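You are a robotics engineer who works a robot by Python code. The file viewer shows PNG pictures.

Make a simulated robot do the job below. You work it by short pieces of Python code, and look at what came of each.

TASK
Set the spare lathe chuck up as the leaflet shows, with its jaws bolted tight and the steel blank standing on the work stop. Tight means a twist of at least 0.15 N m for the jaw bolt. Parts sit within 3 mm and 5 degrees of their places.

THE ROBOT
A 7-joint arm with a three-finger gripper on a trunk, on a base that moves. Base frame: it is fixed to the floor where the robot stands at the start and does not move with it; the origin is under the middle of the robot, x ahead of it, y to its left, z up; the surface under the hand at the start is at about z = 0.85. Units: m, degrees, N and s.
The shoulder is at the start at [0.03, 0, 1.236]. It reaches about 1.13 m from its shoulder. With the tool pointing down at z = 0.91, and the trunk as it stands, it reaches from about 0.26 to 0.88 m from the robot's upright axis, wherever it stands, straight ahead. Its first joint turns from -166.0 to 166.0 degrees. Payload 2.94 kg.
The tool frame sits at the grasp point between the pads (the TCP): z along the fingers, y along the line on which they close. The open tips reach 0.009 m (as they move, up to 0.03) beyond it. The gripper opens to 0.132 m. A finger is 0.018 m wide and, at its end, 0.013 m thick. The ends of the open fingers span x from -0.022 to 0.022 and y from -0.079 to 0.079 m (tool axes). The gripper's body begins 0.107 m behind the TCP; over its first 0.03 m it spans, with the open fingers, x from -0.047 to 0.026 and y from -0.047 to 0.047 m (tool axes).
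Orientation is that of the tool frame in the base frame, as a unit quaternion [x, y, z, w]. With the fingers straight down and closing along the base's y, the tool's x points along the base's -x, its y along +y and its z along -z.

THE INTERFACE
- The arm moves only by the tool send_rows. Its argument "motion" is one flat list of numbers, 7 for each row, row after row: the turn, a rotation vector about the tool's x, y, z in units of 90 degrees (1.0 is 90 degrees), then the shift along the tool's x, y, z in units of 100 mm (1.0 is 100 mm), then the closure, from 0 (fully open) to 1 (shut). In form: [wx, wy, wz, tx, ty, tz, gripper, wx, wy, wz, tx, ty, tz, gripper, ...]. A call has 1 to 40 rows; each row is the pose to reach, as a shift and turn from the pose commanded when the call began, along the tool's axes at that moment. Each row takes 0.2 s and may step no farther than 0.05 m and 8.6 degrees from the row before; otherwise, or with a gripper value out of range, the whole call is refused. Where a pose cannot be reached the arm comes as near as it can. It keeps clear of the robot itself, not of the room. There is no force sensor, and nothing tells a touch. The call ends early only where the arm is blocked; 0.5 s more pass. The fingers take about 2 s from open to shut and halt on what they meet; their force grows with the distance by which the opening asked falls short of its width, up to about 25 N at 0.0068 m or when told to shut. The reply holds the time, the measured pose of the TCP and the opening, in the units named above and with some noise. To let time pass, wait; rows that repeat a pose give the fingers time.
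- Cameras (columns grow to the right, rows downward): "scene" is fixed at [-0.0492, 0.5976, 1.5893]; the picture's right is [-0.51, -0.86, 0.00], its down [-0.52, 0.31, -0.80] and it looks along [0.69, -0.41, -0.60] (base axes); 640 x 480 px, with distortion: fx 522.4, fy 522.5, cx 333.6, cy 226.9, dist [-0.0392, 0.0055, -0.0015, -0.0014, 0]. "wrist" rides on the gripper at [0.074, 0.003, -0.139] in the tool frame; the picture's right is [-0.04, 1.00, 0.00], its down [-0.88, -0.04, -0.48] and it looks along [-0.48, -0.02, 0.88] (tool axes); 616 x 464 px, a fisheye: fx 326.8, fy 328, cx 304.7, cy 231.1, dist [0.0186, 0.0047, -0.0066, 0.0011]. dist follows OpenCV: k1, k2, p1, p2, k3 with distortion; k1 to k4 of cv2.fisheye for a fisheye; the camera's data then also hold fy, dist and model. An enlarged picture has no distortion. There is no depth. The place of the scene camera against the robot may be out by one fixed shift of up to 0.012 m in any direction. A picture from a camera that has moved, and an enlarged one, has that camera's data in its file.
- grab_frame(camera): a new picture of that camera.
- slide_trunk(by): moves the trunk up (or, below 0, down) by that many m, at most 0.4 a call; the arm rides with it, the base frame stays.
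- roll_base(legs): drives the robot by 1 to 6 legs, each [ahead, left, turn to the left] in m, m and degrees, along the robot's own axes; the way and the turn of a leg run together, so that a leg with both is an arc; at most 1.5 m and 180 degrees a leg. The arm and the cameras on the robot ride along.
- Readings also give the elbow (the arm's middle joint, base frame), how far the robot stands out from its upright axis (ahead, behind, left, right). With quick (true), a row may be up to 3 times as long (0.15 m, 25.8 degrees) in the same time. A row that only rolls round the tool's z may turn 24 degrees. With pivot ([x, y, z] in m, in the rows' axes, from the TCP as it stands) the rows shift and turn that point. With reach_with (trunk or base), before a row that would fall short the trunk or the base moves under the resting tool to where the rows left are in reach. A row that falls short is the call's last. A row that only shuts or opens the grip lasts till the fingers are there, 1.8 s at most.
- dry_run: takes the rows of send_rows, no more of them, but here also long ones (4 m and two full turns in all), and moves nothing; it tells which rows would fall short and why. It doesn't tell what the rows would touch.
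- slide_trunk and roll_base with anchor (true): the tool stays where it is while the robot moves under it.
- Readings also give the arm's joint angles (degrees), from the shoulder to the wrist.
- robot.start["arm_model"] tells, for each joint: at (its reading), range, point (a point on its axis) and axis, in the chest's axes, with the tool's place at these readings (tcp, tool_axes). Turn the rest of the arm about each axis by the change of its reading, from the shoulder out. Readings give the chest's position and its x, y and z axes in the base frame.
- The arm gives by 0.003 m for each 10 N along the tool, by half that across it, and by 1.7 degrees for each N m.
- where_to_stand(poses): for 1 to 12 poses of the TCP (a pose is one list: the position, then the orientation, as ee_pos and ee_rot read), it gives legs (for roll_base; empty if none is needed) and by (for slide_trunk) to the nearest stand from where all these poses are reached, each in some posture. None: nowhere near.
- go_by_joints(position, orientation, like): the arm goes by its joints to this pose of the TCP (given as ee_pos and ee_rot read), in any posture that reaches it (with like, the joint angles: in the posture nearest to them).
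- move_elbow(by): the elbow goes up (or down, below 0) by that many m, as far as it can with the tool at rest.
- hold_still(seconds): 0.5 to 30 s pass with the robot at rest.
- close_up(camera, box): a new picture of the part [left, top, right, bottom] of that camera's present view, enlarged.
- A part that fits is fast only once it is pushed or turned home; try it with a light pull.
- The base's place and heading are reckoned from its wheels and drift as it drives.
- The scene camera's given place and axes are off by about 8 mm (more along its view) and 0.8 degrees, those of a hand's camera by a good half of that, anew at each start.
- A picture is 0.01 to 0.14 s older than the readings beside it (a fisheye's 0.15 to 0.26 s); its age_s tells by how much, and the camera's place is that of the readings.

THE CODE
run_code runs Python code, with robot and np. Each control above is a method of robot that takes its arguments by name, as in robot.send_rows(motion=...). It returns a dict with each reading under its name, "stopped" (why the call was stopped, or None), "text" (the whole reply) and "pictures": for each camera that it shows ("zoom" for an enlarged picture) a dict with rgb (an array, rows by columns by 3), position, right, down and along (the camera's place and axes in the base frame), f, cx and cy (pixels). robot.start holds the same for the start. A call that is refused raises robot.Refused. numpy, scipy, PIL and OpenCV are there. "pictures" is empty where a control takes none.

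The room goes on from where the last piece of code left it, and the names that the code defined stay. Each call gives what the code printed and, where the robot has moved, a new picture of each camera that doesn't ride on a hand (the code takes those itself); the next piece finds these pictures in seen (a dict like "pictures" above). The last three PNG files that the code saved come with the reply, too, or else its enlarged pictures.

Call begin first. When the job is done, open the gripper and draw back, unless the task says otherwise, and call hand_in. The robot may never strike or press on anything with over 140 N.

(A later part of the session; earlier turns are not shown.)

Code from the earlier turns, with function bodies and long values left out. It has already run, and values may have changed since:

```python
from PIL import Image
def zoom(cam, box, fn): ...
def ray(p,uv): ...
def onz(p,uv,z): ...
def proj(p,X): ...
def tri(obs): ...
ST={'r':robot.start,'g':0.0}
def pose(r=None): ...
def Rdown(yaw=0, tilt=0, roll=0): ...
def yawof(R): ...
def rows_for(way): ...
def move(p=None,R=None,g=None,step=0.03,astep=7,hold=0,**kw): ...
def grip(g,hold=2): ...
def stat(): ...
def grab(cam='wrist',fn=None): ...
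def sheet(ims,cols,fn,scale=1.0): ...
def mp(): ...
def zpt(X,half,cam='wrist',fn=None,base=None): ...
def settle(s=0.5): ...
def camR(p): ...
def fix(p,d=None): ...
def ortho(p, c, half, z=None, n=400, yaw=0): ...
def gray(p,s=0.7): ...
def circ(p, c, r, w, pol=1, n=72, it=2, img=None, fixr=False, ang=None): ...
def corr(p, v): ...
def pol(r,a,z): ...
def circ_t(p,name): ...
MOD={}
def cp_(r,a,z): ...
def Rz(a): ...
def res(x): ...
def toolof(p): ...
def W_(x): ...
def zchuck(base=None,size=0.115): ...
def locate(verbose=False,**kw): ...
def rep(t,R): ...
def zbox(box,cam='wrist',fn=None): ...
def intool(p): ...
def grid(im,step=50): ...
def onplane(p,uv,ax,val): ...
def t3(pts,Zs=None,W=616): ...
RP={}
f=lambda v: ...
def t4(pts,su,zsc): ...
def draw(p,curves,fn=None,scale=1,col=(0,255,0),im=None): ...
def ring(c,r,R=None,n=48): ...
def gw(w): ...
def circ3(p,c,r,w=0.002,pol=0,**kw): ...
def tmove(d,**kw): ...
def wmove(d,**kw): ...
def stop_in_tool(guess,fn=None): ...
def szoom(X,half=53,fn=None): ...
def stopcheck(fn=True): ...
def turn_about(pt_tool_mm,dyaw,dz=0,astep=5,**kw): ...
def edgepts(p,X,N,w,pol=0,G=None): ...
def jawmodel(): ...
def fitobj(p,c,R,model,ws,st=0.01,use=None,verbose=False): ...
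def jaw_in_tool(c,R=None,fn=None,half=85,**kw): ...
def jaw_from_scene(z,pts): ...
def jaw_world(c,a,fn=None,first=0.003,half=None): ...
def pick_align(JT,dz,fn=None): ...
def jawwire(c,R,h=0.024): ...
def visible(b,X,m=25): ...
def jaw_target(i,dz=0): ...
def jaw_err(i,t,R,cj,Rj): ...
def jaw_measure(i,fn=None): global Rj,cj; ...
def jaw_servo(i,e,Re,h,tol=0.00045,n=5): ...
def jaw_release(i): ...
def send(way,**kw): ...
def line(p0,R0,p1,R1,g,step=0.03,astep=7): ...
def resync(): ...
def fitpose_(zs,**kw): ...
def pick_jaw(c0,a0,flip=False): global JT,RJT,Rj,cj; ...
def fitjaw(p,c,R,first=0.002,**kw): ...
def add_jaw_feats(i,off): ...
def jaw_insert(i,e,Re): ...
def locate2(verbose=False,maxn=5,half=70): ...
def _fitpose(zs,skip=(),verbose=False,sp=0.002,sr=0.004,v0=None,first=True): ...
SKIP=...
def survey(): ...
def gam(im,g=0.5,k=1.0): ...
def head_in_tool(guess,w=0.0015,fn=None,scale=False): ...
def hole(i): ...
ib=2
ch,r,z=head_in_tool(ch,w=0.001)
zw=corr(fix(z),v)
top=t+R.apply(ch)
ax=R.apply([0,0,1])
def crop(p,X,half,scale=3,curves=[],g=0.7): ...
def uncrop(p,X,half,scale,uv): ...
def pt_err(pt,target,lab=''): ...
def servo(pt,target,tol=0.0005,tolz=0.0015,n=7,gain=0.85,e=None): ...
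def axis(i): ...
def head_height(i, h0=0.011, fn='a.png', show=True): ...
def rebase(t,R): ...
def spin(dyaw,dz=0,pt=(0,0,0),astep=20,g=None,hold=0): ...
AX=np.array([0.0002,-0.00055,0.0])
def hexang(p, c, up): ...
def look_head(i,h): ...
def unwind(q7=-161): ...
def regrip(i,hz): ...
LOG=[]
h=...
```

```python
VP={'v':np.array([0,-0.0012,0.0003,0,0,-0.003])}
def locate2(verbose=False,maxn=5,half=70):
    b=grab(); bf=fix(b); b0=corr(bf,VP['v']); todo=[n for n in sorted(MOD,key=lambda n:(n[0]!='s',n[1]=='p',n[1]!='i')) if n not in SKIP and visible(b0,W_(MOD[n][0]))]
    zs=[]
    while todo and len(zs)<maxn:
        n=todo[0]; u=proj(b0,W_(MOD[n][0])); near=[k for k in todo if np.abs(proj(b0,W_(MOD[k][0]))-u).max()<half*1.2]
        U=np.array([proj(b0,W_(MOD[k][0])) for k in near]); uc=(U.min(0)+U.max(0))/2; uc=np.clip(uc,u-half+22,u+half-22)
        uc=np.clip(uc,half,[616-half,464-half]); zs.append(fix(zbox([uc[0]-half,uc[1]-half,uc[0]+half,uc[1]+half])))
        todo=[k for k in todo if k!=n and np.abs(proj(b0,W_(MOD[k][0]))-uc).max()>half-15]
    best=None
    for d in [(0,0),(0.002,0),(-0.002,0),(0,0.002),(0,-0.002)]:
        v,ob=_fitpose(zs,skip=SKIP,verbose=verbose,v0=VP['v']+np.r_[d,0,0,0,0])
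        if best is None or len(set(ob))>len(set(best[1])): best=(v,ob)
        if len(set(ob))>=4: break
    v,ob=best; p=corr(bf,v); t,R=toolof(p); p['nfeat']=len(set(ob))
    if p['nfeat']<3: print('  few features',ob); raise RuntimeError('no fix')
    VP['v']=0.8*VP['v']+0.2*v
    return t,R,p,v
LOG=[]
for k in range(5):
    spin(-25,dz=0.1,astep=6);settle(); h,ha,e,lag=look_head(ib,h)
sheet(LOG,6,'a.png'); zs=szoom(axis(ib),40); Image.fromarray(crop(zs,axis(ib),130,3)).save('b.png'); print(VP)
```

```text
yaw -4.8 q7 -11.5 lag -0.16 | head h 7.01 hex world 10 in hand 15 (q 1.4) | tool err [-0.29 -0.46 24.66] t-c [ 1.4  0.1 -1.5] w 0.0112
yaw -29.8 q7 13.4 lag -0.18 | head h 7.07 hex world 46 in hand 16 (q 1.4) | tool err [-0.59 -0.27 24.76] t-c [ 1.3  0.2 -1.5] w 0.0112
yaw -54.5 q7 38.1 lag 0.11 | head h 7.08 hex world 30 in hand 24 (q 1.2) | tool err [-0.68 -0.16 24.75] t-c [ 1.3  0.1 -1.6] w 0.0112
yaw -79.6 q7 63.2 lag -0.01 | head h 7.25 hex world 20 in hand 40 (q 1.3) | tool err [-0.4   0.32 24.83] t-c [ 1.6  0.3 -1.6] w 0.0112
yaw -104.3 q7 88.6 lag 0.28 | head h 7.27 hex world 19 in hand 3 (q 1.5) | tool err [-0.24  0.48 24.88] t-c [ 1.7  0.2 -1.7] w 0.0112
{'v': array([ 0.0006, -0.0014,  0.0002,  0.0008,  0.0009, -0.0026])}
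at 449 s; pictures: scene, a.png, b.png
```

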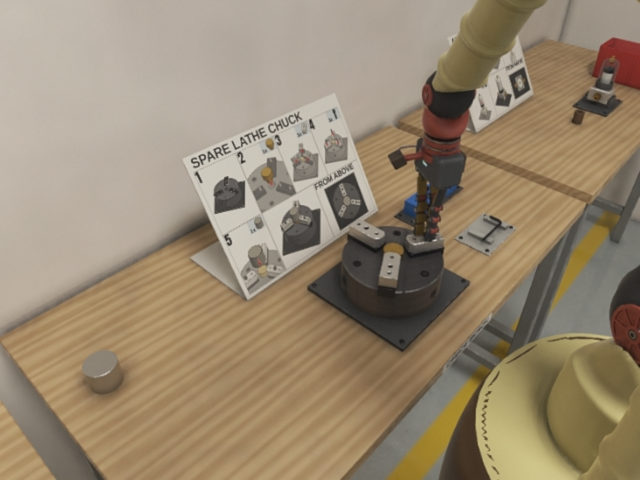

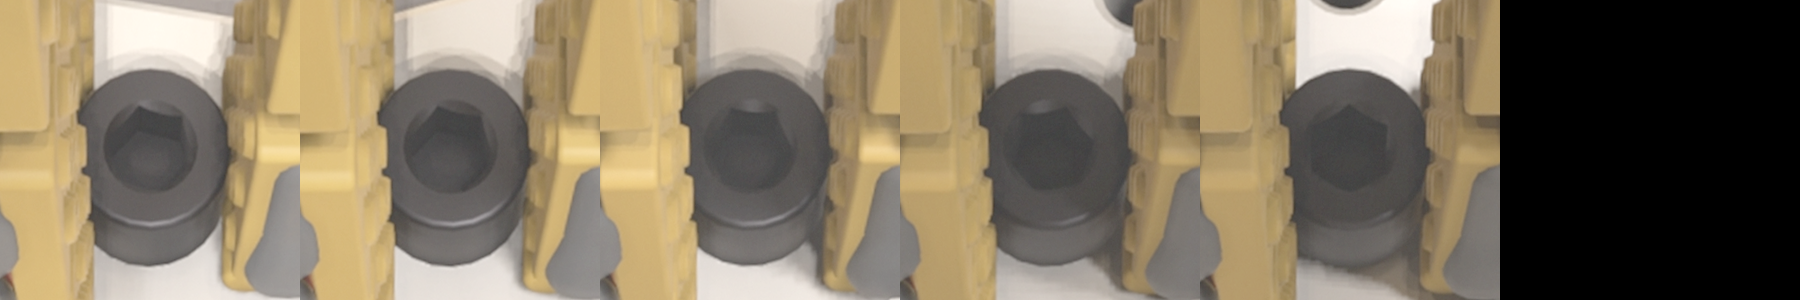

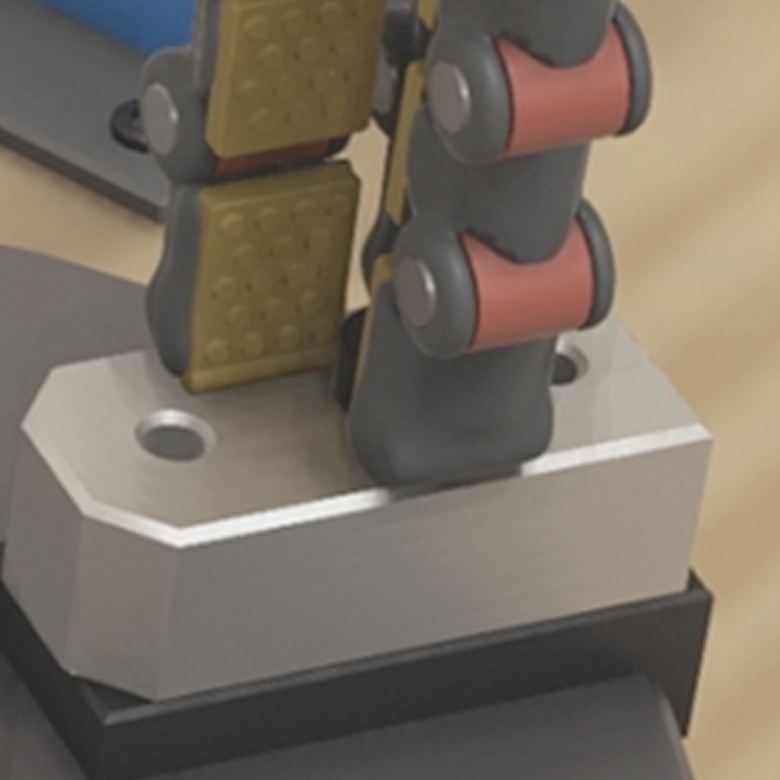

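```python
for k in range(3):
    spin(-15,dz=0,astep=3);settle(); h,ha,e,lag=look_head(ib,h)
z0=ST['cp'][2]
for k in range(9):
    wmove([0,0,1.5]);settle(); e,t,R=pt_err(AX,axis(ib),'cmd +%.1f'%((ST['cp'][2]-z0)*1000))
    if e[2]>0.028: break
```

```text
yaw -119.1 q7 103.5 lag 0.49 | head h 7.21 hex world 13 in hand 12 (q 1.3) | tool err [ 0.16  0.83 24.89] t-c [ 2.   0.4 -1.7] w 0.0112
yaw -134.5 q7 118.4 lag 0.05 | head h 7.05 hex world 7 in hand 22 (q 1.4) | tool err [-0.06  0.42 24.8 ] t-c [ 1.6 -0.  -1.8] w 0.0112
yaw -149.4 q7 133.3 lag 0.19 | head h 7.06 hex world 8 in hand 37 (q 1.4) | tool err [ 0.03  0.62 24.76] t-c [ 1.6  0.1 -1.8] w 0.0112
cmd +1.5 err [ 0.09  0.61 24.84] true-cmd [ 1.63  0.09 -3.23] n 7 w 0.0112
cmd +3.0 err [ 0.13  0.63 24.79] true-cmd [ 1.67  0.12 -4.78] n 8 w 0.0112
cmd +4.5 err [ 0.17  0.61 24.79] true-cmd [ 1.71  0.1  -6.28] n 8 w 0.0112
cmd +6.0 err [ 0.17  0.62 24.83] true-cmd [ 1.7   0.1  -7.74] n 8 w 0.0112
cmd +7.5 err [ 0.22  0.6  24.82] true-cmd [ 1.75  0.09 -9.25] n 7 w 0.0112
cmd +9.0 err [ 0.15  0.58 24.97] true-cmd [  1.69   0.06 -10.6 ] n 8 w 0.0112
cmd +10.5 err [ 0.05  0.6  25.54] true-cmd [  1.59   0.09 -11.53] n 8 w 0.0104
cmd +12.0 err [-0.59  0.34 37.84] true-cmd [ 0.94 -0.17 -0.73] n 9 w 0.0
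at 462 s; pictures: scene, 1551_zoom.png, 1552_zoom.png, 1553_zoom.png
```

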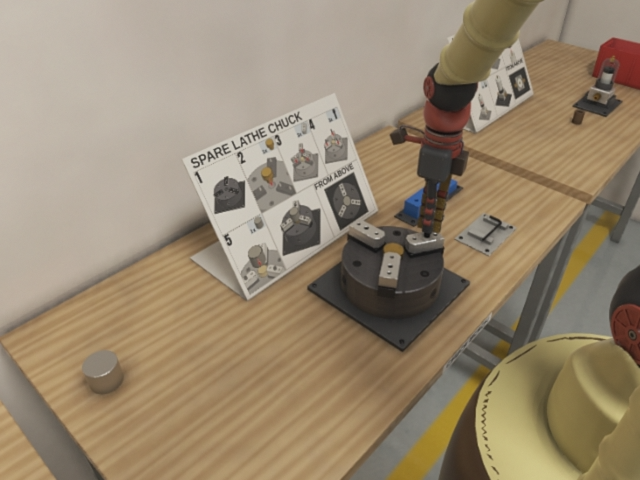

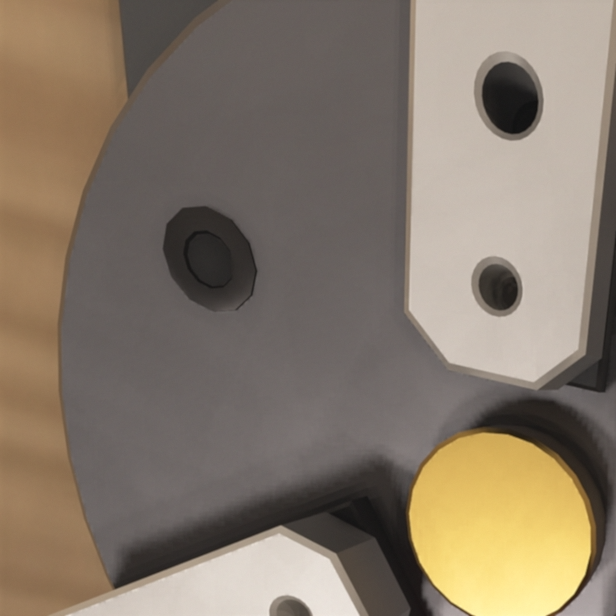

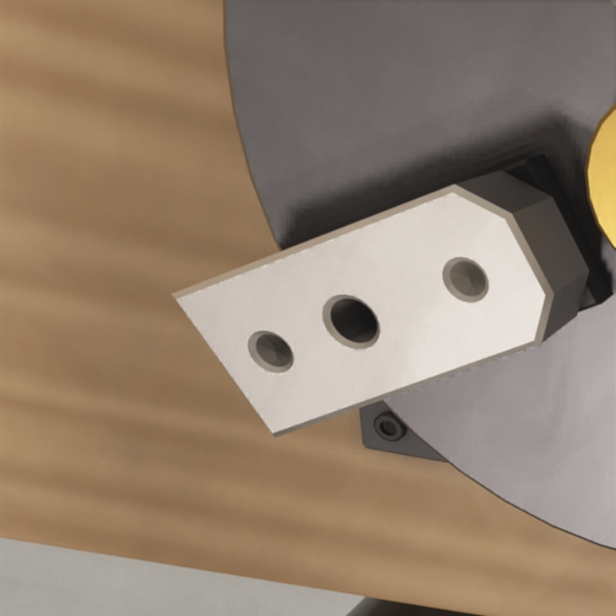

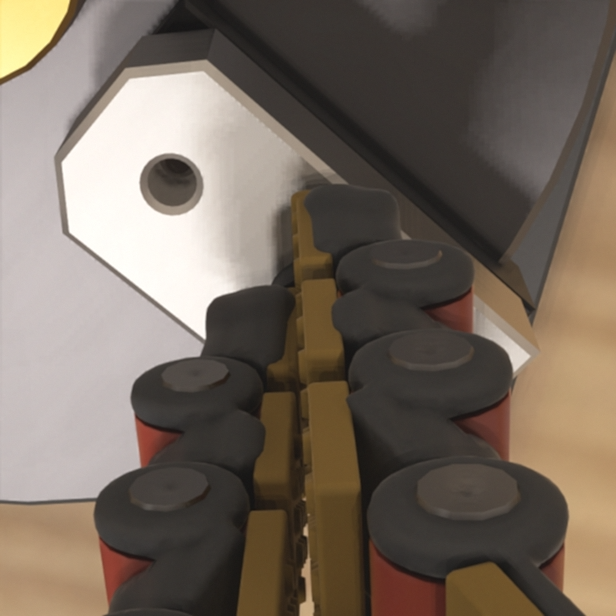

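```python
unwind(q7=40)
def fine(n,da):
    out=[]
    for k in range(n):
        spin(da);settle(); t,R,p,v=locate2(); out.append(np.degrees((R*ST['cR'].inv()).as_rotvec())[2])
    return np.round(out,2)
print('free',fine(8,-0.25))
regrip(ib,0.0258)
h,ha,e,lag=look_head(ib,0.0072)
print('grip',fine(10,-0.25),ST['r']['grip_width'])
h,ha,e,lag=look_head(ib,0.0072)
```

```text
free [ 0.2  -0.02  0.21 -0.03  0.22 -0.06  0.21 -0.03]
 err [-0.58  0.43 11.37] true-cmd [ 1.42  0.61 -1.41] n 8 w 0.021
 err [0.61 0.   1.11] true-cmd [ 2.2   0.48 -1.3 ] n 7 w 0.021
 err [-0.5  -0.01  0.59] true-cmd [ 1.52  0.47 -1.04] n 7 w 0.021
 err [ 0.57 -0.29  0.18] true-cmd [ 2.24  0.18 -1.04] n 7 w 0.021
yaw -58.1 q7 42.2 lag -0.02 | head h 7.36 hex world 9 in hand 7 (q 1.3) | tool err [ 0.17 -0.2  25.29] t-c [ 1.8  0.3 -1.7] w 0.0119
grip [ 0.12 -0.05  0.18  0.44  0.22  0.03  0.17 -0.01  0.25  0.5 ] 0.0112
yaw -60.1 q7 44.0 lag 0.51 | head h 7.35 hex world 8 in hand 8 (q 1.3) | tool err [-0.01 -0.22 25.65] t-c [ 1.7  0.2 -1.4] w 0.0112
at 490 s; pictures: scene, 1746_zoom.png, 1747_zoom.png, 1748_zoom.png
```

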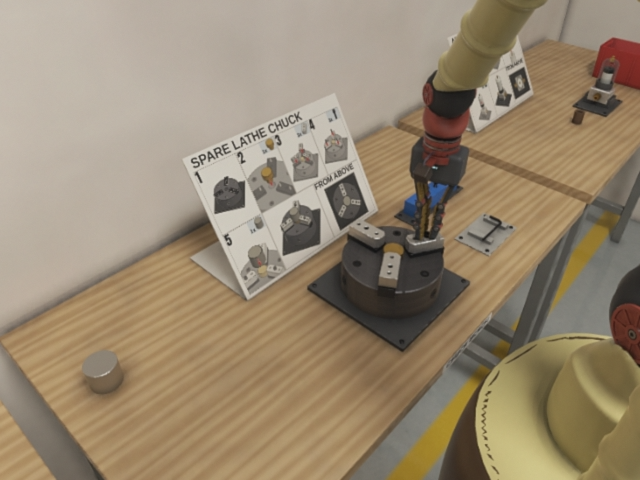

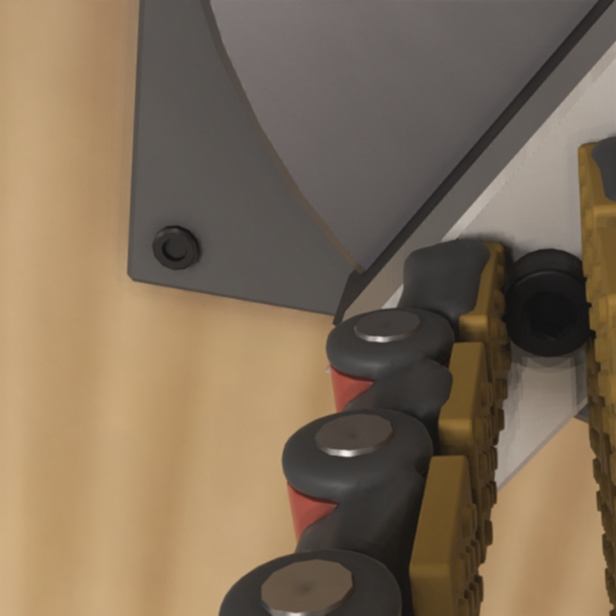

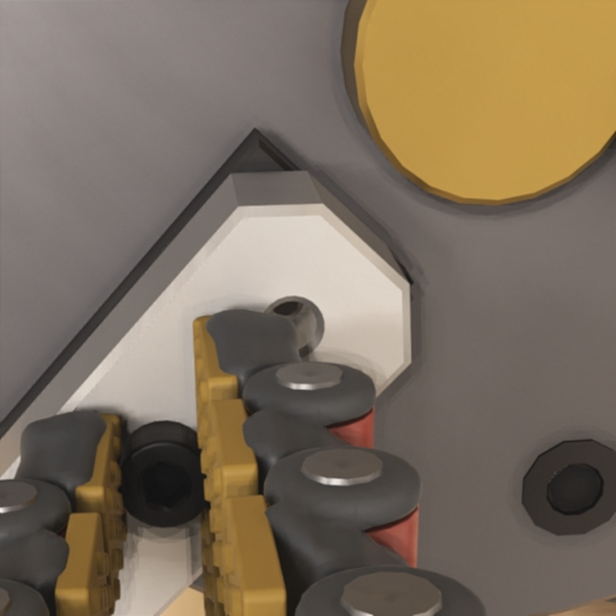

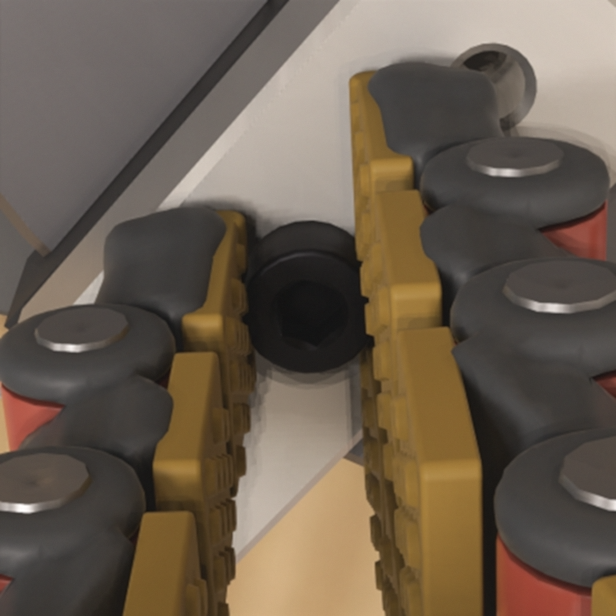

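```python
grip(gw(0.024),hold=3); wmove([0,0,20],step=0.007)
def pick_bolt(b):
    global ch
    BT=np.array([0.0,-0.0006,0.0155]); R=Rdown(16)
    move([ST['cp'][0],ST['cp'][1],1.05],g=gw(0.026)); move([b[0]-0.03,b[1],1.03],R,step=0.04)
    bb=b+[0.001,0.0015,0]
    move(bb-R.apply(BT)+[0,0,0.028],R,step=0.02);settle();stat()
    bf=fix(grab()); t,Rt=toolof(bf); g0=Rt.inv().apply(bb-t)
    c,r,z=head_in_tool(g0,w=0.004,fn='a.png'); assert abs(r-0.00648)<0.00015
    tmove((c-BT)*1000*[1,1,0]+[0,0,(c-BT)[2]*1000-12],step=0.006);settle()
    t,Rt=toolof(fix(grab())); g0=np.array([0,-0.0006,Rt.inv().apply(bb-t)[2]])
    c,r,z=head_in_tool(g0,w=0.003,fn='a.png'); assert abs(r-0.00648)<0.00015
    tmove((c-BT)*1000*[0.8,0.8,1],step=0.004);settle()
    t,Rt=toolof(fix(grab())); g0=np.array([0,-0.0006,Rt.inv().apply(bb-t)[2]])
    c,r,z=head_in_tool(g0,w=0.003,fn='a.png'); assert np.linalg.norm(c-BT)<0.003
    if np.hypot(*(c-BT)[:2])>0.0009: tmove((c-BT)*1000*[0.8,0.8,0]);settle();c,r,z=head_in_tool(np.array([0,-0.0006,c[2]]),w=0.002)
    grip(gw(0.016),hold=0);grip(1.0);settle();stat()
    wmove([0,0,36],step=0.005);wmove([0,0,70],step=0.02);settle();stat()
    ch,r,z=head_in_tool(np.array([0,-0.0006,c[2]]),w=0.002,fn='a.png')
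pick_bolt(RP['b2'])
```

```text
pos [ 0.7276 -0.1822  0.9558] yaw 16.32 err mm [ 0.27  2.29 -0.95] rot err [ 0.15 -0.21 -0.33] w 0.0264 q [25.3, 48.1, 21.8, 56.0, 0.1, 53.6, -41.3] t 498.8
head in tool [ 0.88 -2.34 44.31] r 6.419 e 0.06 fr 1.00 -> scaled [ 0.53 -2.37 45.23]
head in tool [ 1.24  0.16 27.55] r 6.399 e 0.06 fr 1.00 -> scaled [ 0.66  0.13 28.95]
head in tool [ 0.72 -0.61 12.73] r 6.389 e 0.07 fr 0.99 -> scaled [ 0.02 -0.65 14.27]
pos [ 0.7278 -0.1849  0.9256] yaw 16.32 err mm [ 1.95  1.19 -2.28] rot err [ 0.13 -0.1  -0.33] w 0.0114 q [25.5, 50.8, 22.1, 54.7, 0.2, 52.0, -41.5] t 504.8
pos [ 0.7278 -0.1827  1.0331] yaw 16.21 err mm [ 1.95  3.39 -0.78] rot err [ 0.02 -0.11 -0.21] w 0.0114 q [25.4, 43.5, 19.6, 57.1, 0.2, 59.5, -41.4] t 508.6
head in tool [-0.1  -0.1  12.73] r 6.394 e 0.09 fr 0.82 -> scaled [-0.74 -0.13 14.12]
at 509 s; pictures: scene, a.png
```

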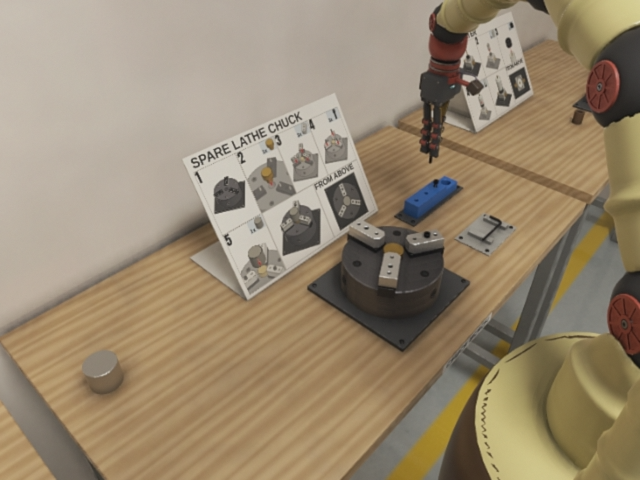

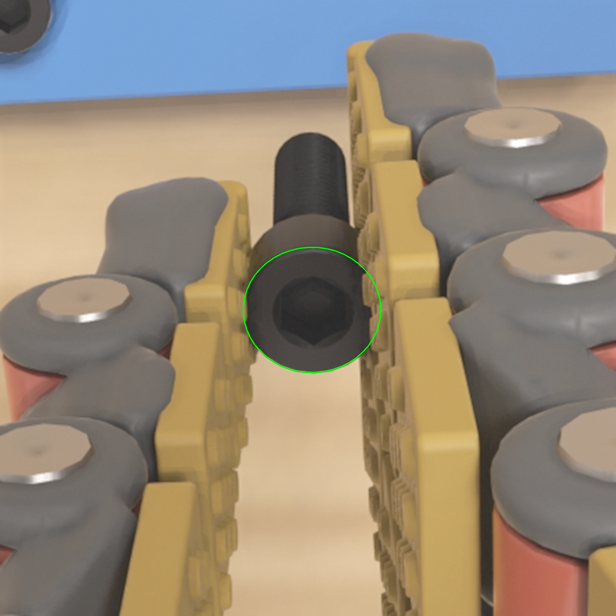

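```python
def bolt_over(i):
    global zw,zs,top,ax,t,R
    R=Rdown(50)
    move([ST['cp'][0]-0.06,ST['cp'][1]+0.03,1.075]); move(hole(i)-R.apply(ch)+[0,0,0.085],R); wmove([0,0,-30],step=0.01);settle();stat()
    t,R,p,v=locate2();rep(t,R)
    c,r,z=head_in_tool(ch,w=0.001); zw=corr(fix(z),v); top=t+R.apply(c); ax=R.apply([0,0,1])
    zs=szoom(hole(i)+[0,0,0.02],53)
    cv=[ring(top+ax*0.0365,0.0039),ring(hole(i),0.0055)]
    sheet([crop(zw,top+ax*0.025,150,3,cv),crop(zs,top+ax*0.035,75,6,cv)],2,'a.png')
ib=0; bolt_over(ib)
```

```text
pos [0.6054 0.0853 1.0376] yaw 50.05 err mm [-1.47  2.38 -3.01] rot err [ 0.31  0.15 -0.05] w 0.0114 q [5.5, 14.9, 33.1, 89.5, -0.3, 42.0, -55.1] t 513.9
true [0.605  0.0836 1.0391] true-cmd [-1.9   0.69 -1.46] rot [-0.22 -0.06 -0.05] read-cmd [-1.5  2.4 -3. ]
head in tool [-0.03  0.01 12.73] r 6.459 e 0.05 fr 0.78 -> scaled [ 0.08  0.02 12.5 ]
at 514 s; pictures: scene, a.png
```

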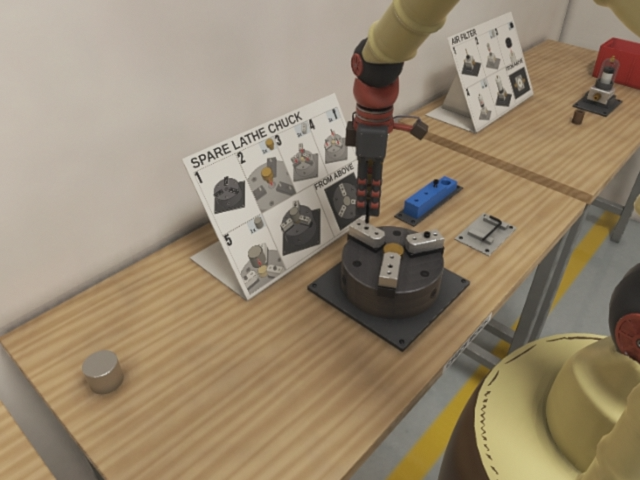

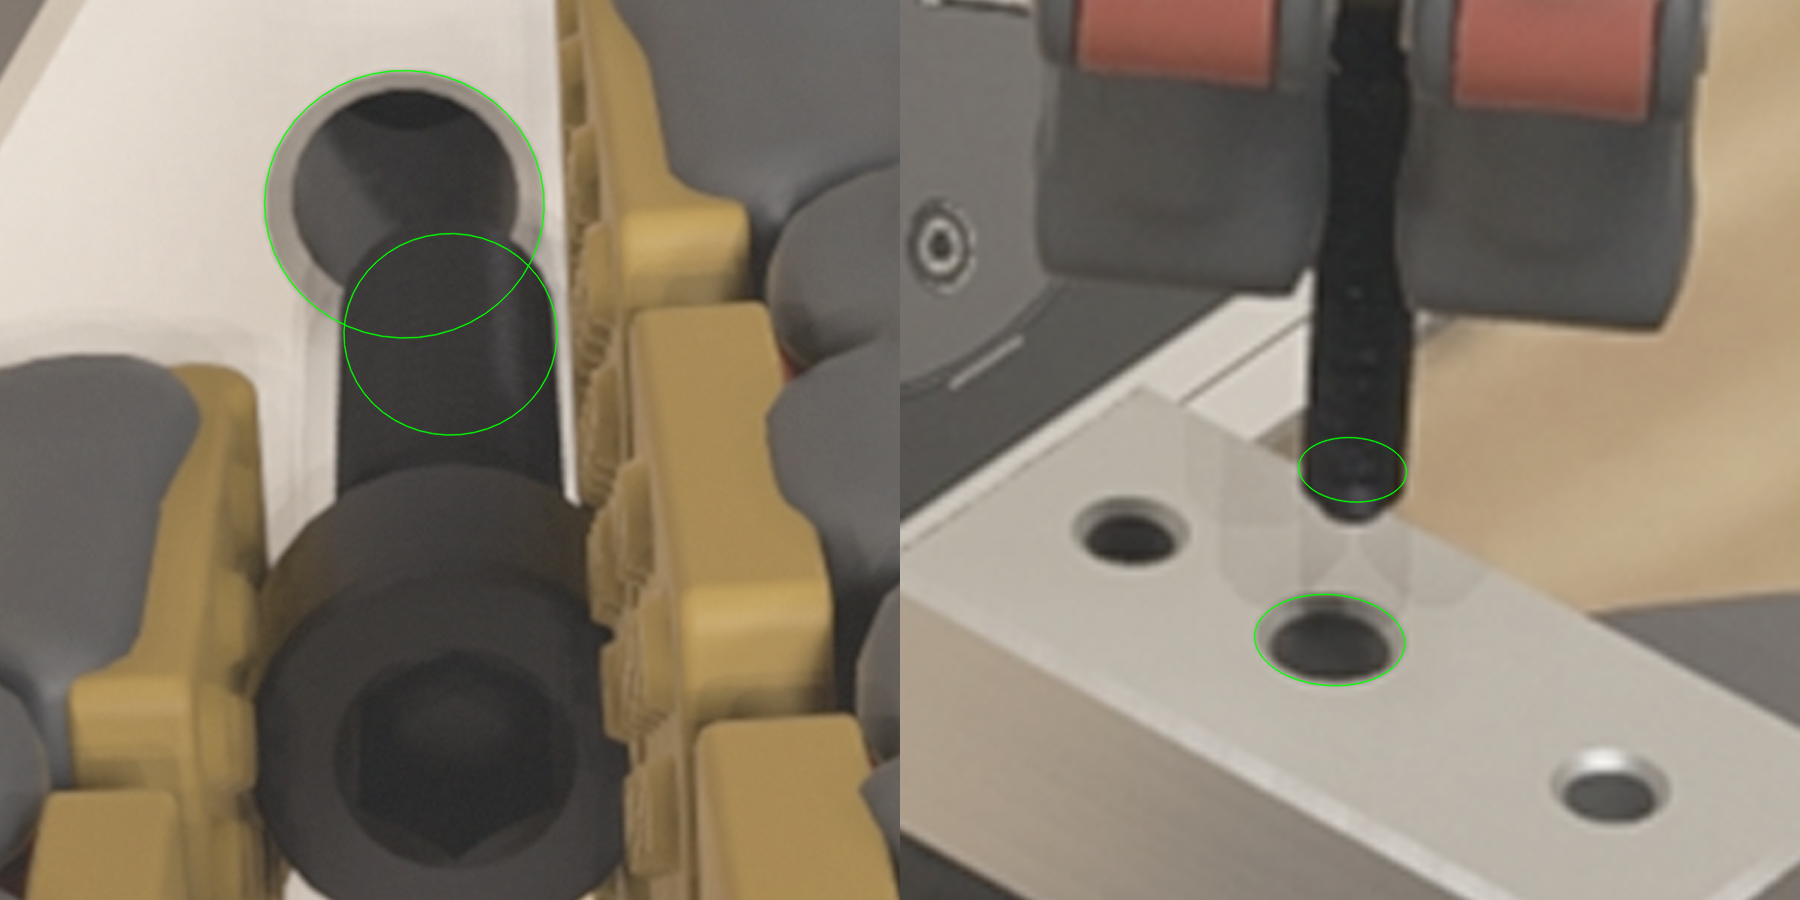

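```python
def tip_from(uw,us):
    u1=uncrop(zw,top+ax*0.025,150,3,uw);u2=uncrop(zs,top+ax*0.035,75,6,us)
    X,e=tri([(zw,u1),(zs,u2)]);tp=R.inv().apply(X-t);print('tip',e,tp*1000); return tp
def bolt_insert(i,tipT):
    HT=np.array([(ch[0]+tipT[0])/2,(ch[1]+tipT[1])/2,tipT[2]-0.0368])
    e,ok=servo(tipT,hole(i)+[0,0,0.005],tol=0.0006); assert ok
    wmove([-e[0]*500,-e[1]*500,-e[2]*1000-9],step=0.002);settle(); e,t,R=pt_err(tipT,hole(i)); lag0=(t-ST['cp'])[2]; assert e[2]<-0.0025
    e,t,R=pt_err(HT,(axis(i)+hole(i))/2,'head')
    for k in range(8):
        dz=min(7,e[2]*1000-11.3)
        wmove([-e[0]*600,-e[1]*600,-dz],step=0.002);settle(); e,t,R=pt_err(HT,(axis(i)+hole(i))/2,'head')
        if e[2]<0.0128 or (t-ST['cp'])[2]-lag0>0.003: break
    assert e[2]<0.0135
    grip(gw(0.021),hold=4); wmove([0,0,16],step=0.006);settle()
    return look_head(i,0.012)
tipT=tip_from((448,325),(454,484))
LOG=[]
h,ha,e,lag=bolt_insert(ib,tipT); zs=szoom(axis(ib),40); sheet([LOG[-1],crop(zs,axis(ib),100,3)],2,'a.png')
```

```text
tip [array([ 0.3, -1.5]), array([-0.2, -0.3])] [ 0.0752 -0.0207 50.4382]
 err [-2.02  0.4  10.84] true-cmd [-1.91  0.67 -1.45] n 9 w 0.0114
 err [ 1.95 -0.42  0.51] true-cmd [ 0.01  0.27 -0.94] n 9 w 0.0114
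 err [ 0.14 -0.43  0.11] true-cmd [-0.13 -0.12 -0.9 ] n 9 w 0.0114
 err [ 0.05  0.6  -3.12] true-cmd [-0.18  0.7  -0.02] n 9 w 0.0114
head err [ 0.26  0.83 33.52] true-cmd [-0.18  0.72 -0.04] n 8 w 0.0114
head err [ 0.36 -0.32 25.36] true-cmd [ 0.08  0.07 -1.2 ] n 9 w 0.0114
head err [-0.05  0.27 19.18] true-cmd [-0.1   0.46 -0.38] n 10 w 0.0114
head err [-0.18 -0.11 11.73] true-cmd [-0.27  0.24 -0.83] n 9 w 0.0114
yaw 49.9 q7 -55.1 lag -0.06 | head h 12.23 hex world 48 in hand 58 (q 1.6) | tool err [ 0.6  -0.56 41.46] t-c [ 0.1  0.2 -0.6] w 0.0209
at 527 s; pictures: scene, a.png
```

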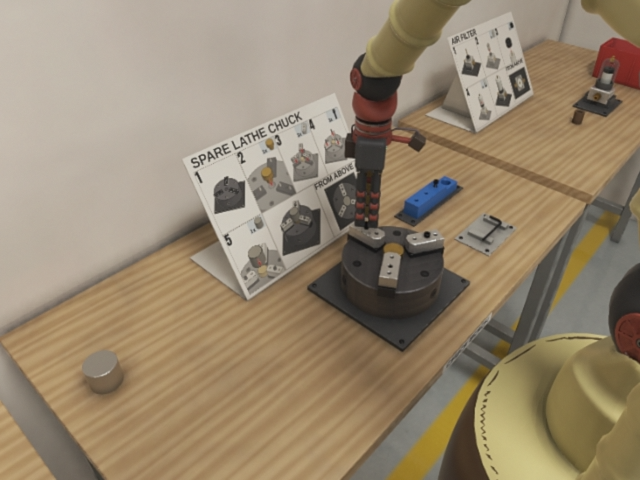

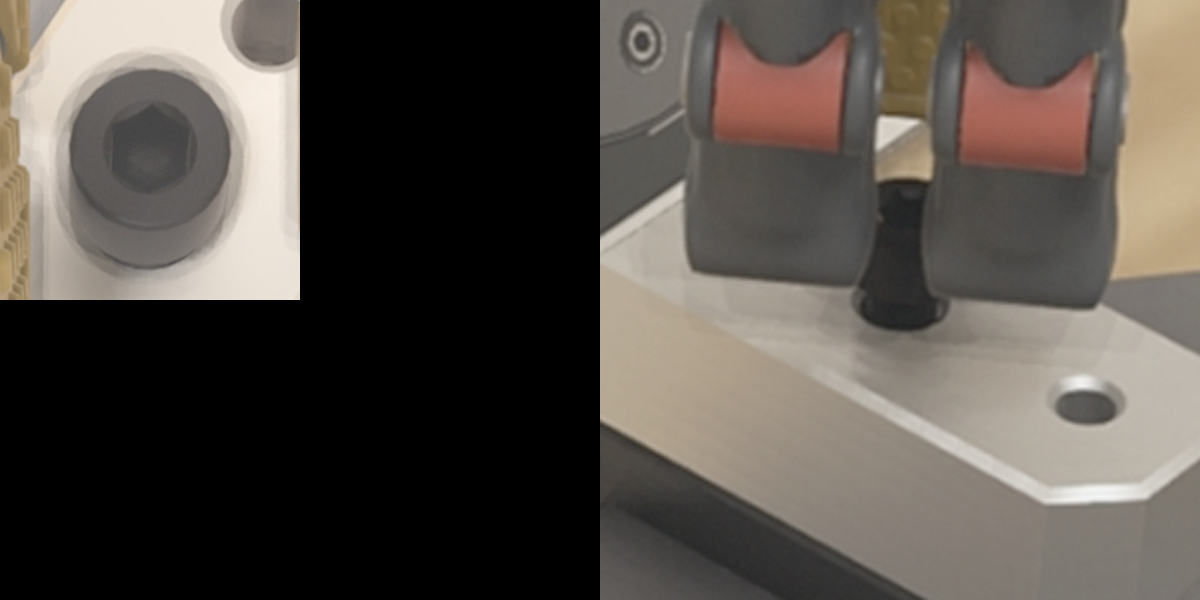

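```python
def strokes(i,hzs,first=False):
    global h
    for k,hz in enumerate(hzs):
        if first and k==0: spin(ST['r']['joint angles'][6]+161,astep=23);settle()
        else: unwind()
        regrip(i,hz); h,ha,e,lag=look_head(i,h)
        spin(-160,dz=-0.6 if hz>0.027 else -0.3,astep=12);spin(-161,dz=-0.6 if hz>0.027 else -0.3,astep=12);settle(); h,ha,e,lag=look_head(i,h-0.0011)
LOG=[]
strokes(ib,[0.0288,0.0275],first=True)
assert h<0.0105
strokes(ib,[0.0266,0.0262])
sheet(LOG,4,'a.png')
```

```text
err [ 1.35 -1.46 -0.51] true-cmd [ 0.73 -1.65 -1.77] n 5 w 0.0209
 err [0.85 0.29 0.74] true-cmd [ 1.17 -0.93 -2.03] n 6 w 0.0209
 err [ 0.12 -0.59  0.04] true-cmd [ 1.03 -1.61 -2.22] n 5 w 0.0209
yaw 155.8 q7 -161.0 lag -0.11 | head h 10.64 hex world 44 in hand 8 (q 1.5) | tool err [-0.09 -0.13 28.08] t-c [ 0.8 -1.1 -3. ] w 0.0119
yaw -165.4 q7 160.1 lag -0.31 | head h 10.71 hex world 30 in hand 15 (q 1.3) | tool err [ 0.1   0.45 27.93] t-c [ 1.4 -0.7 -1.9] w 0.0111
 err [ 0.31 -0.34  0.58] true-cmd [ 1.22 -1.35 -1.77] n 6 w 0.0203
 err [-0.76 -0.25  1.25] true-cmd [ 0.37 -1.5  -1.52] n 5 w 0.0203
 err [-1.06  0.03  0.82] true-cmd [-0.47 -1.4  -1.08] n 6 w 0.0203
 err [ 0.01 -0.37 -0.33] true-cmd [-0.14 -1.77 -1.66] n 5 w 0.0203
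yaw 155.5 q7 -161.5 lag 0.03 | head h 9.71 hex world 32 in hand 56 (q 1.6) | tool err [ 0.35 -0.3  27.06] t-c [ 0.2 -1.7 -1.8] w 0.0111
yaw -165.9 q7 160.6 lag -0.35 | head h 9.71 hex world 11 in hand 57 (q 1.3) | tool err [ 0.32  0.55 26.73] t-c [ 0.5 -1.  -0.9] w 0.0111
 err [ 0.56 -0.02 -0.13] true-cmd [ 0.42 -1.43 -1.16] n 5 w 0.0213
 err [1.14 0.3  0.37] true-cmd [ 1.39 -1.12 -1.8 ] n 5 w 0.0213
 err [0.21 1.18 0.78] true-cmd [ 1.26 -0.04 -1.13] n 6 w 0.0213
 err [ 0.   -0.53 -0.18] true-cmd [ 1.2  -0.93 -1.55] n 5 w 0.0213
yaw 156.1 q7 -161.6 lag 0.01 | head h 8.38 hex world 11 in hand 35 (q 1.4) | tool err [-0.2  -0.26 25.53] t-c [ 1.  -0.6 -2.4] w 0.0118
yaw -165.2 q7 159.7 lag -0.27 | head h 8.74 hex world 59 in hand 44 (q 1.3) | tool err [ 0.35  0.59 25.58] t-c [ 1.9  0.  -1.8] w 0.0113
 err [-0.26 -0.39  0.14] true-cmd [ 0.92 -0.77 -1.02] n 7 w 0.0207
 err [-0.65 -0.42  1.74] true-cmd [ 0.35 -1.07 -0.28] n 5 w 0.0207
 err [-0.29  0.4   0.09] true-cmd [ 0.25 -0.55 -0.72] n 4 w 0.0207
yaw 155.3 q7 -160.4 lag 0.10 | head h 7.42 hex world 59 in hand 24 (q 1.4) | tool err [ 0.4  -0.14 25.39] t-c [ 0.9 -1.1 -1.6] w 0.0111
yaw -166.1 q7 160.6 lag -0.27 | head h 7.74 hex world 38 in hand 24 (q 1.3) | tool err [ 0.19  0.49 25.1 ] t-c [ 1.1 -0.6 -1.3] w 0.0111
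at 593 s; pictures: scene, a.png
```

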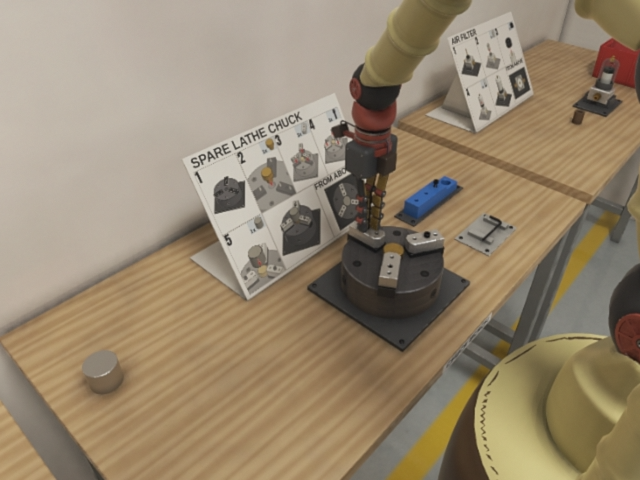

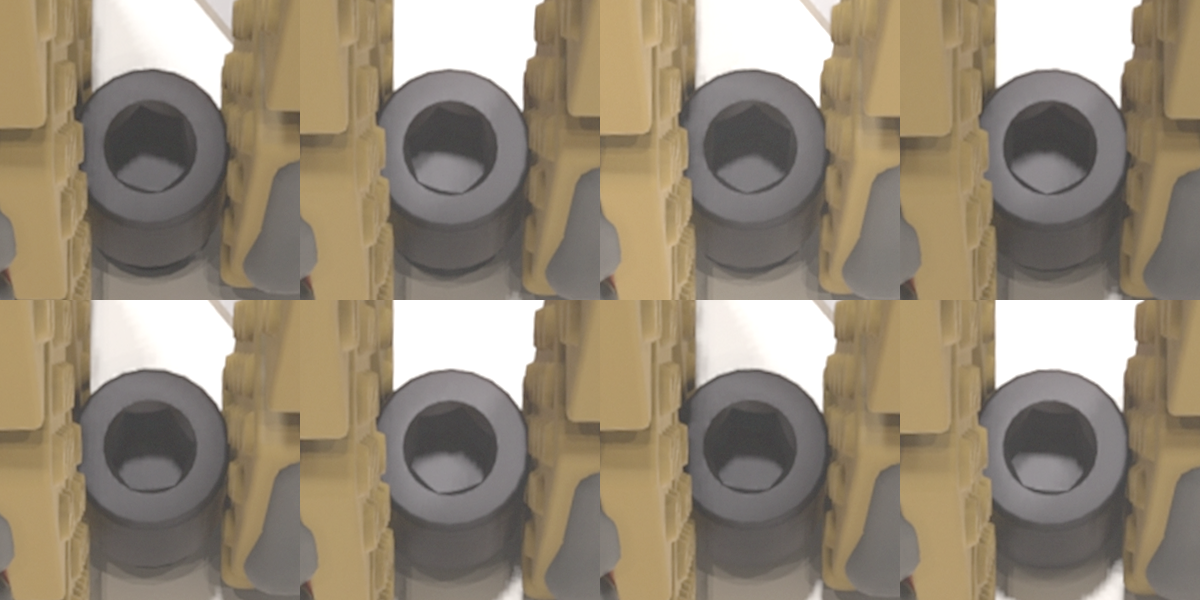

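```python
def finish(i,maxstrokes=2):
    global h
    for s_ in range(maxstrokes):
        unwind(); regrip(i,0.0260); h,ha0,e,lag=look_head(i,h); still=0
        for k in range(12):
            spin(-25,dz=0,astep=6);settle(); hh,ha,e,lag=look_head(i,0.0073)
            d=(ha0-ha+10)%60-10; ha0=ha
            still=still+1 if d<4 else 0
            if still>=2: return ha
    return None
LOG=[];HEX={2:8}
HEX[ib]=finish(ib); print(HEX); sheet(LOG,6,'a.png')
```

```text
err [-0.33  0.75  0.5 ] true-cmd [ 0.23 -0.21  0.09] n 6 w 0.0213
 err [-0.87 -0.14  0.42] true-cmd [-0.55 -0.57 -0.49] n 6 w 0.0213
 err [ 0.32 -1.04 -0.85] true-cmd [ 0.03 -1.57 -1.47] n 6 w 0.0213
 err [ 0.12 -0.82 -0.47] true-cmd [ 0.05 -2.08 -1.68] n 5 w 0.0213
 err [ 0.43  0.19 -0.12] true-cmd [ 0.45 -1.64 -1.67] n 6 w 0.0213
yaw 155.6 q7 -160.8 lag -0.07 | head h 6.24 hex world 38 in hand 2 (q 1.5) | tool err [ 0.65 -0.15 26.42] t-c [ 0.7 -2.  -1.1] w 0.0098
yaw 130.8 q7 -135.7 lag 0.10 | head h 6.79 hex world 12 in hand 1 (q 1.3) | tool err [ 0.93  0.35 26.73] t-c [ 0.8 -1.3 -0.8] w 0.0098
yaw 105.9 q7 -110.8 lag 0.20 | head h 7.28 hex world 49 in hand 3 (q 1.1) | tool err [ 0.8   0.19 26.7 ] t-c [ 0.6 -1.2 -0.8] w 0.0091
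yaw 80.7 q7 -85.4 lag -0.02 | head h 7.55 hex world 23 in hand 2 (q 1.3) | tool err [ 0.4  -0.08 27.21] t-c [ 0.3 -1.2 -0.3] w 0.0091
yaw 55.7 q7 -60.4 lag -0.01 | head h 7.38 hex world 57 in hand 1 (q 1.3) | tool err [ 0.41 -0.51 27.36] t-c [ 0.5 -1.5 -0.2] w 0.0091
yaw 30.8 q7 -35.6 lag 0.05 | head h 7.44 hex world 32 in hand 1 (q 1.4) | tool err [ 0.13 -0.6  27.36] t-c [ 0.4 -1.4 -0.2] w 0.0091
yaw 6.1 q7 -10.8 lag 0.36 | head h 7.35 hex world 10 in hand 4 (q 1.3) | tool err [ 0.13 -0.49 26.75] t-c [ 0.7 -1.3 -0.8] w 0.0091
yaw -19.2 q7 14.4 lag 0.07 | head h 7.08 hex world 50 in hand 9 (q 1.2) | tool err [-0.05 -0.49 26.44] t-c [ 0.7 -1.5 -1.1] w 0.0097
yaw -43.9 q7 39.2 lag 0.36 | head h 7.42 hex world 20 in hand 4 (q 1.4) | tool err [-0.68 -0.04 27.5 ] t-c [ 0.3 -1.2 -0. ] w 0.0097
yaw -69.1 q7 64.2 lag 0.18 | head h 7.10 hex world 15 in hand 24 (q 1.2) | tool err [-1.    1.41 27.55] t-c [0. 0. 0.] w 0.0117
yaw -94.3 q7 88.9 lag 0.02 | head h 7.17 hex world 13 in hand 47 (q 1.3) | tool err [ 0.29  2.76 27.45] t-c [ 1.3  1.1 -0.1] w 0.0125
yaw -119.0 q7 114.2 lag 0.32 | head h 7.05 hex world 18 in hand 17 (q 1.2) | tool err [-0.08  1.17 27.13] t-c [ 0.7 -0.7 -0.4] w 0.0104
{2: 8, 0: 18.0}
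at 624 s; pictures: scene, a.png
```

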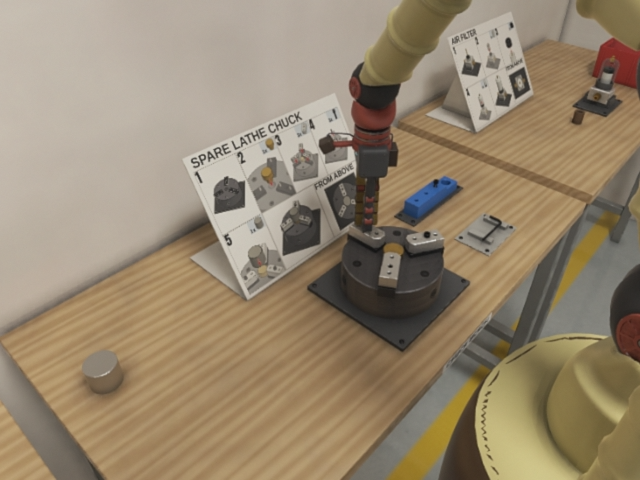

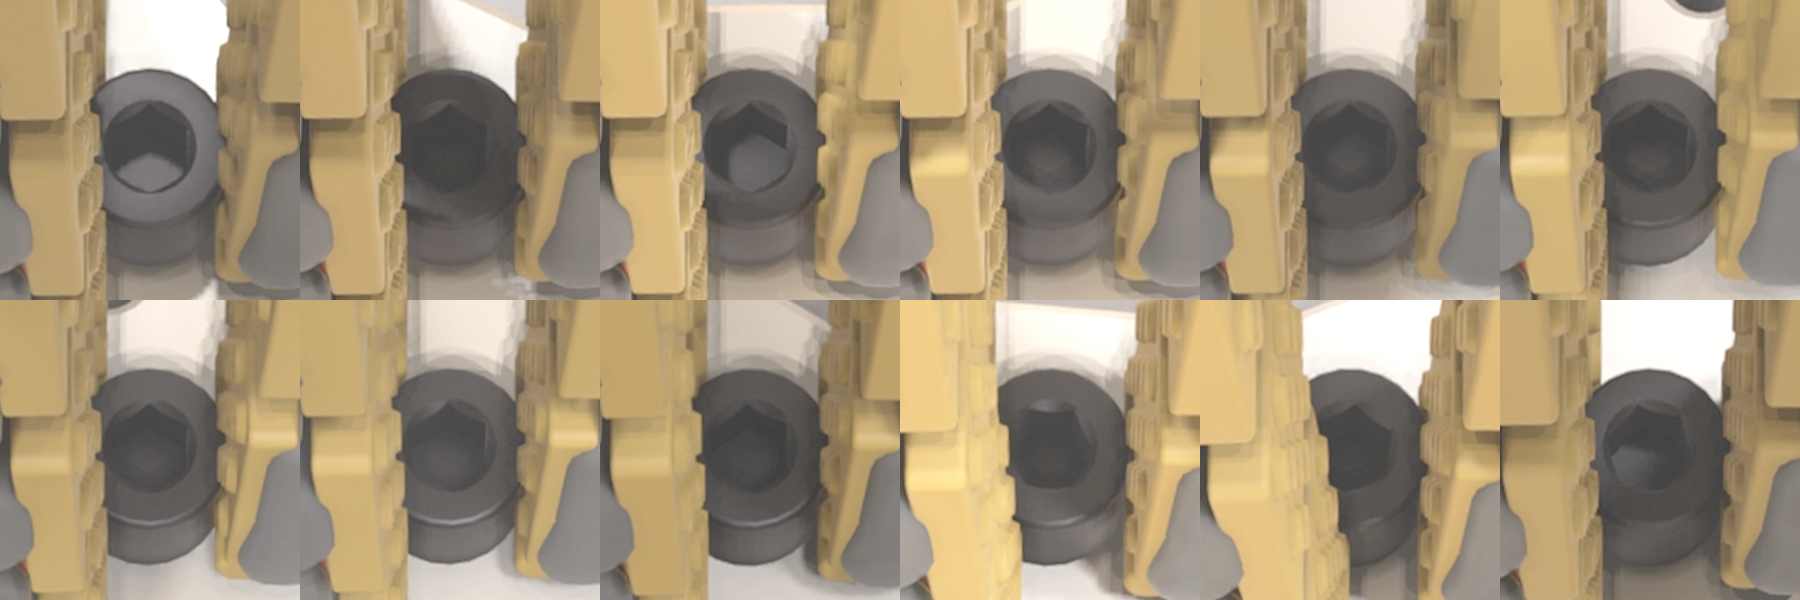

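```python
def regrip_low(i):
    e,t,R=pt_err(AX,axis(i)+[0,0,0.0375])
    if np.hypot(*e[:2])>0.0012: e,ok=servo(AX,axis(i)+[0,0,0.0375],tol=0.0012,tolz=0.002,n=4,e=e)
    move(g=gw(0.0185)); move(ST['cp']-e*[0.7,0.7,1]-[0,0,0.011],step=0.003);settle()
    e,ok=servo(AX,axis(i)+[0,0,0.0251],tol=0.0008,tolz=0.0004,n=4,gain=0.8)
    grip(1.0,hold=1);settle()
def finish(i,q7=-161,n=12):
    unwind(q7); regrip_low(i); hh,ha0,e,lag=look_head(i,0.0074); still=0
    for k in range(n):
        spin(-25,dz=-np.clip((e[2]-0.0249)*1000,0,0.7),astep=6);settle(); hh,ha,e,lag=look_head(i,0.0073)
        d=(ha0-ha+10)%60-10; ha0=ha
        still=still+1 if d<4 else 0
        if still>=2: return ha
LOG=[]
HEX[ib]=finish(ib,q7=-60,n=8); print(HEX); sheet(LOG,6,'a.png')
```

```text
err [-0.03  0.96  2.13] true-cmd [0.06 0.03 0.08] n 9 w 0.0208
 err [-0.66  0.86  0.59] true-cmd [-0.59  0.6  -0.73] n 9 w 0.0182
 err [0.55 0.05 0.56] true-cmd [ 0.09  0.49 -0.29] n 8 w 0.0182
 err [ 0.16 -0.28  0.58] true-cmd [0.14 0.19 0.18] n 9 w 0.0182
 err [-0.74 -0.13  0.59] true-cmd [-0.63  0.12  0.65] n 8 w 0.0182
 err [-0.52 -0.24  0.56] true-cmd [-1.   -0.09  1.1 ] n 8 w 0.0185
yaw 55.1 q7 -60.8 lag 0.29 | head h 7.10 hex world 17 in hand 22 (q 1.3) | tool err [ 0.47 -0.38 24.83] t-c [-0.  -0.2  0.3] w 0.0112
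yaw 30.0 q7 -35.3 lag 0.22 | head h 7.20 hex world 14 in hand 44 (q 1.3) | tool err [ 0.01 -0.56 24.83] t-c [-0.2 -0.3  0.3] w 0.0112
yaw 5.1 q7 -10.7 lag 0.28 | head h 7.31 hex world 11 in hand 6 (q 1.3) | tool err [-0.29 -0.55 24.77] t-c [-0.3 -0.3  0.2] w 0.0112
{2: 8, 0: 11.0}
at 641 s; pictures: scene, a.png
```

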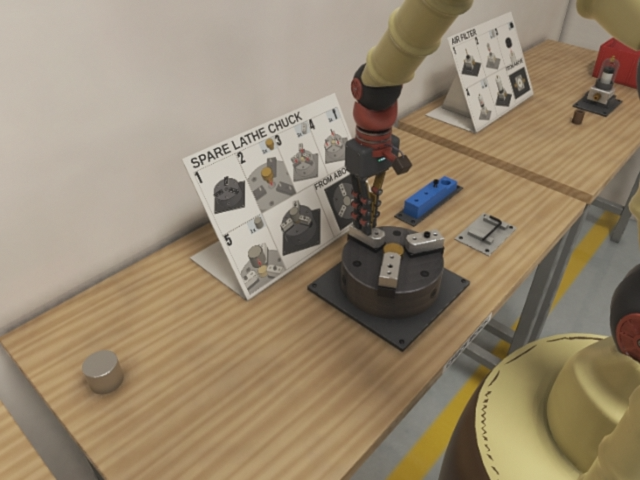

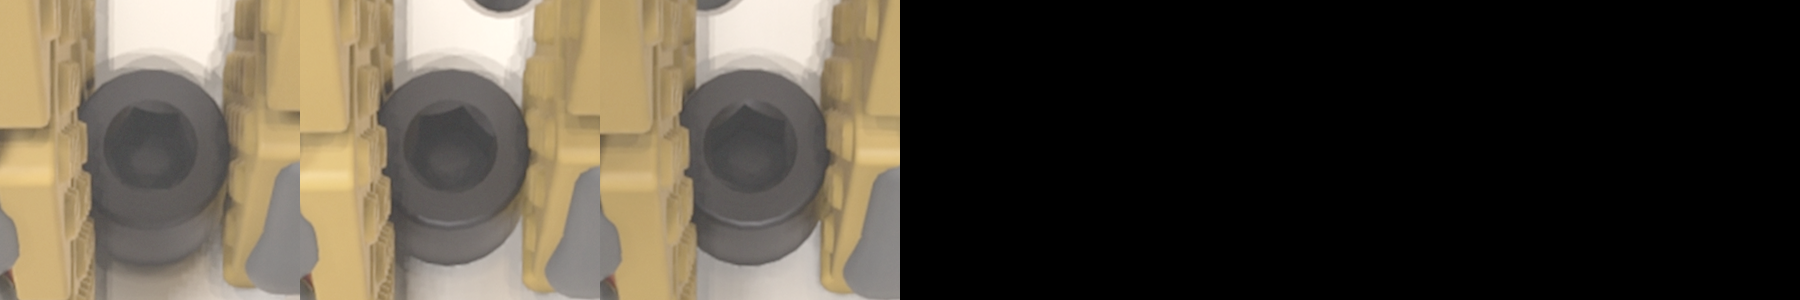

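```python
wmove([0,0,0.8]);grip(gw(0.021),hold=3); wmove([0,0,20],step=0.007)
pick_bolt(RP['b3'])
ib=1; bolt_over(ib)
```

```text
pos [ 0.7412 -0.223   0.9532] yaw 16.10 err mm [ 2.2   1.99 -3.42] rot err [ 0.13 -0.1  -0.1 ] w 0.0259 q [27.7, 53.8, 18.7, 49.4, 0.1, 57.6, -43.5] t 649.3
head in tool [ 0.62 -1.1  41.83] r 6.406 e 0.05 fr 0.97 -> scaled [ 0.12 -1.13 43.14]
head in tool [ 0.72 -1.65 29.33] r 6.467 e 0.05 fr 0.97 -> scaled [ 0.91 -1.64 28.88]
head in tool [ 0.86 -0.24 15.1 ] r 6.420 e 0.07 fr 1.00 -> scaled [ 0.52 -0.26 15.87]
head in tool [ 0.37 -1.56 15.1 ] r 6.450 e 0.06 fr 0.96 -> scaled [ 0.36 -1.56 15.11]
pos [ 0.7393 -0.2236  0.9277] yaw 16.10 err mm [ 1.83  2.92 -0.75] rot err [-0.11 -0.02 -0.1 ] w 0.0112 q [27.7, 56.0, 19.0, 48.4, 0.1, 56.3, -43.6] t 656.7
pos [ 0.7382 -0.2233  1.0345] yaw 16.10 err mm [0.73 3.22 0.05] rot err [-0.11 -0.02 -0.1 ] w 0.0112 q [27.8, 48.8, 16.6, 50.8, 0.1, 63.5, -43.6] t 660.5
head in tool [-0.42 -0.13 15.1 ] r 6.413 e 0.11 fr 0.71 -> scaled [-0.84 -0.15 16.03]
pos [0.489  0.1142 1.0414] yaw 50.31 err mm [-1.22  3.29 -1.83] rot err [-0.1  -0.05 -0.31] w 0.0112 q [3.4, 0.3, 38.1, 106.2, 0.1, 35.3, -53.5] t 666.6
true [0.489  0.1128 1.0427] true-cmd [-1.26  1.9  -0.57] rot [-0.04  0.12  0.27] read-cmd [-1.2  3.3 -1.8]
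head in tool [-0.34  0.02 15.1 ] r 6.489 e 0.06 fr 0.71 -> scaled [ 0.11  0.04 14.13]
at 667 s; pictures: scene, a.png
```

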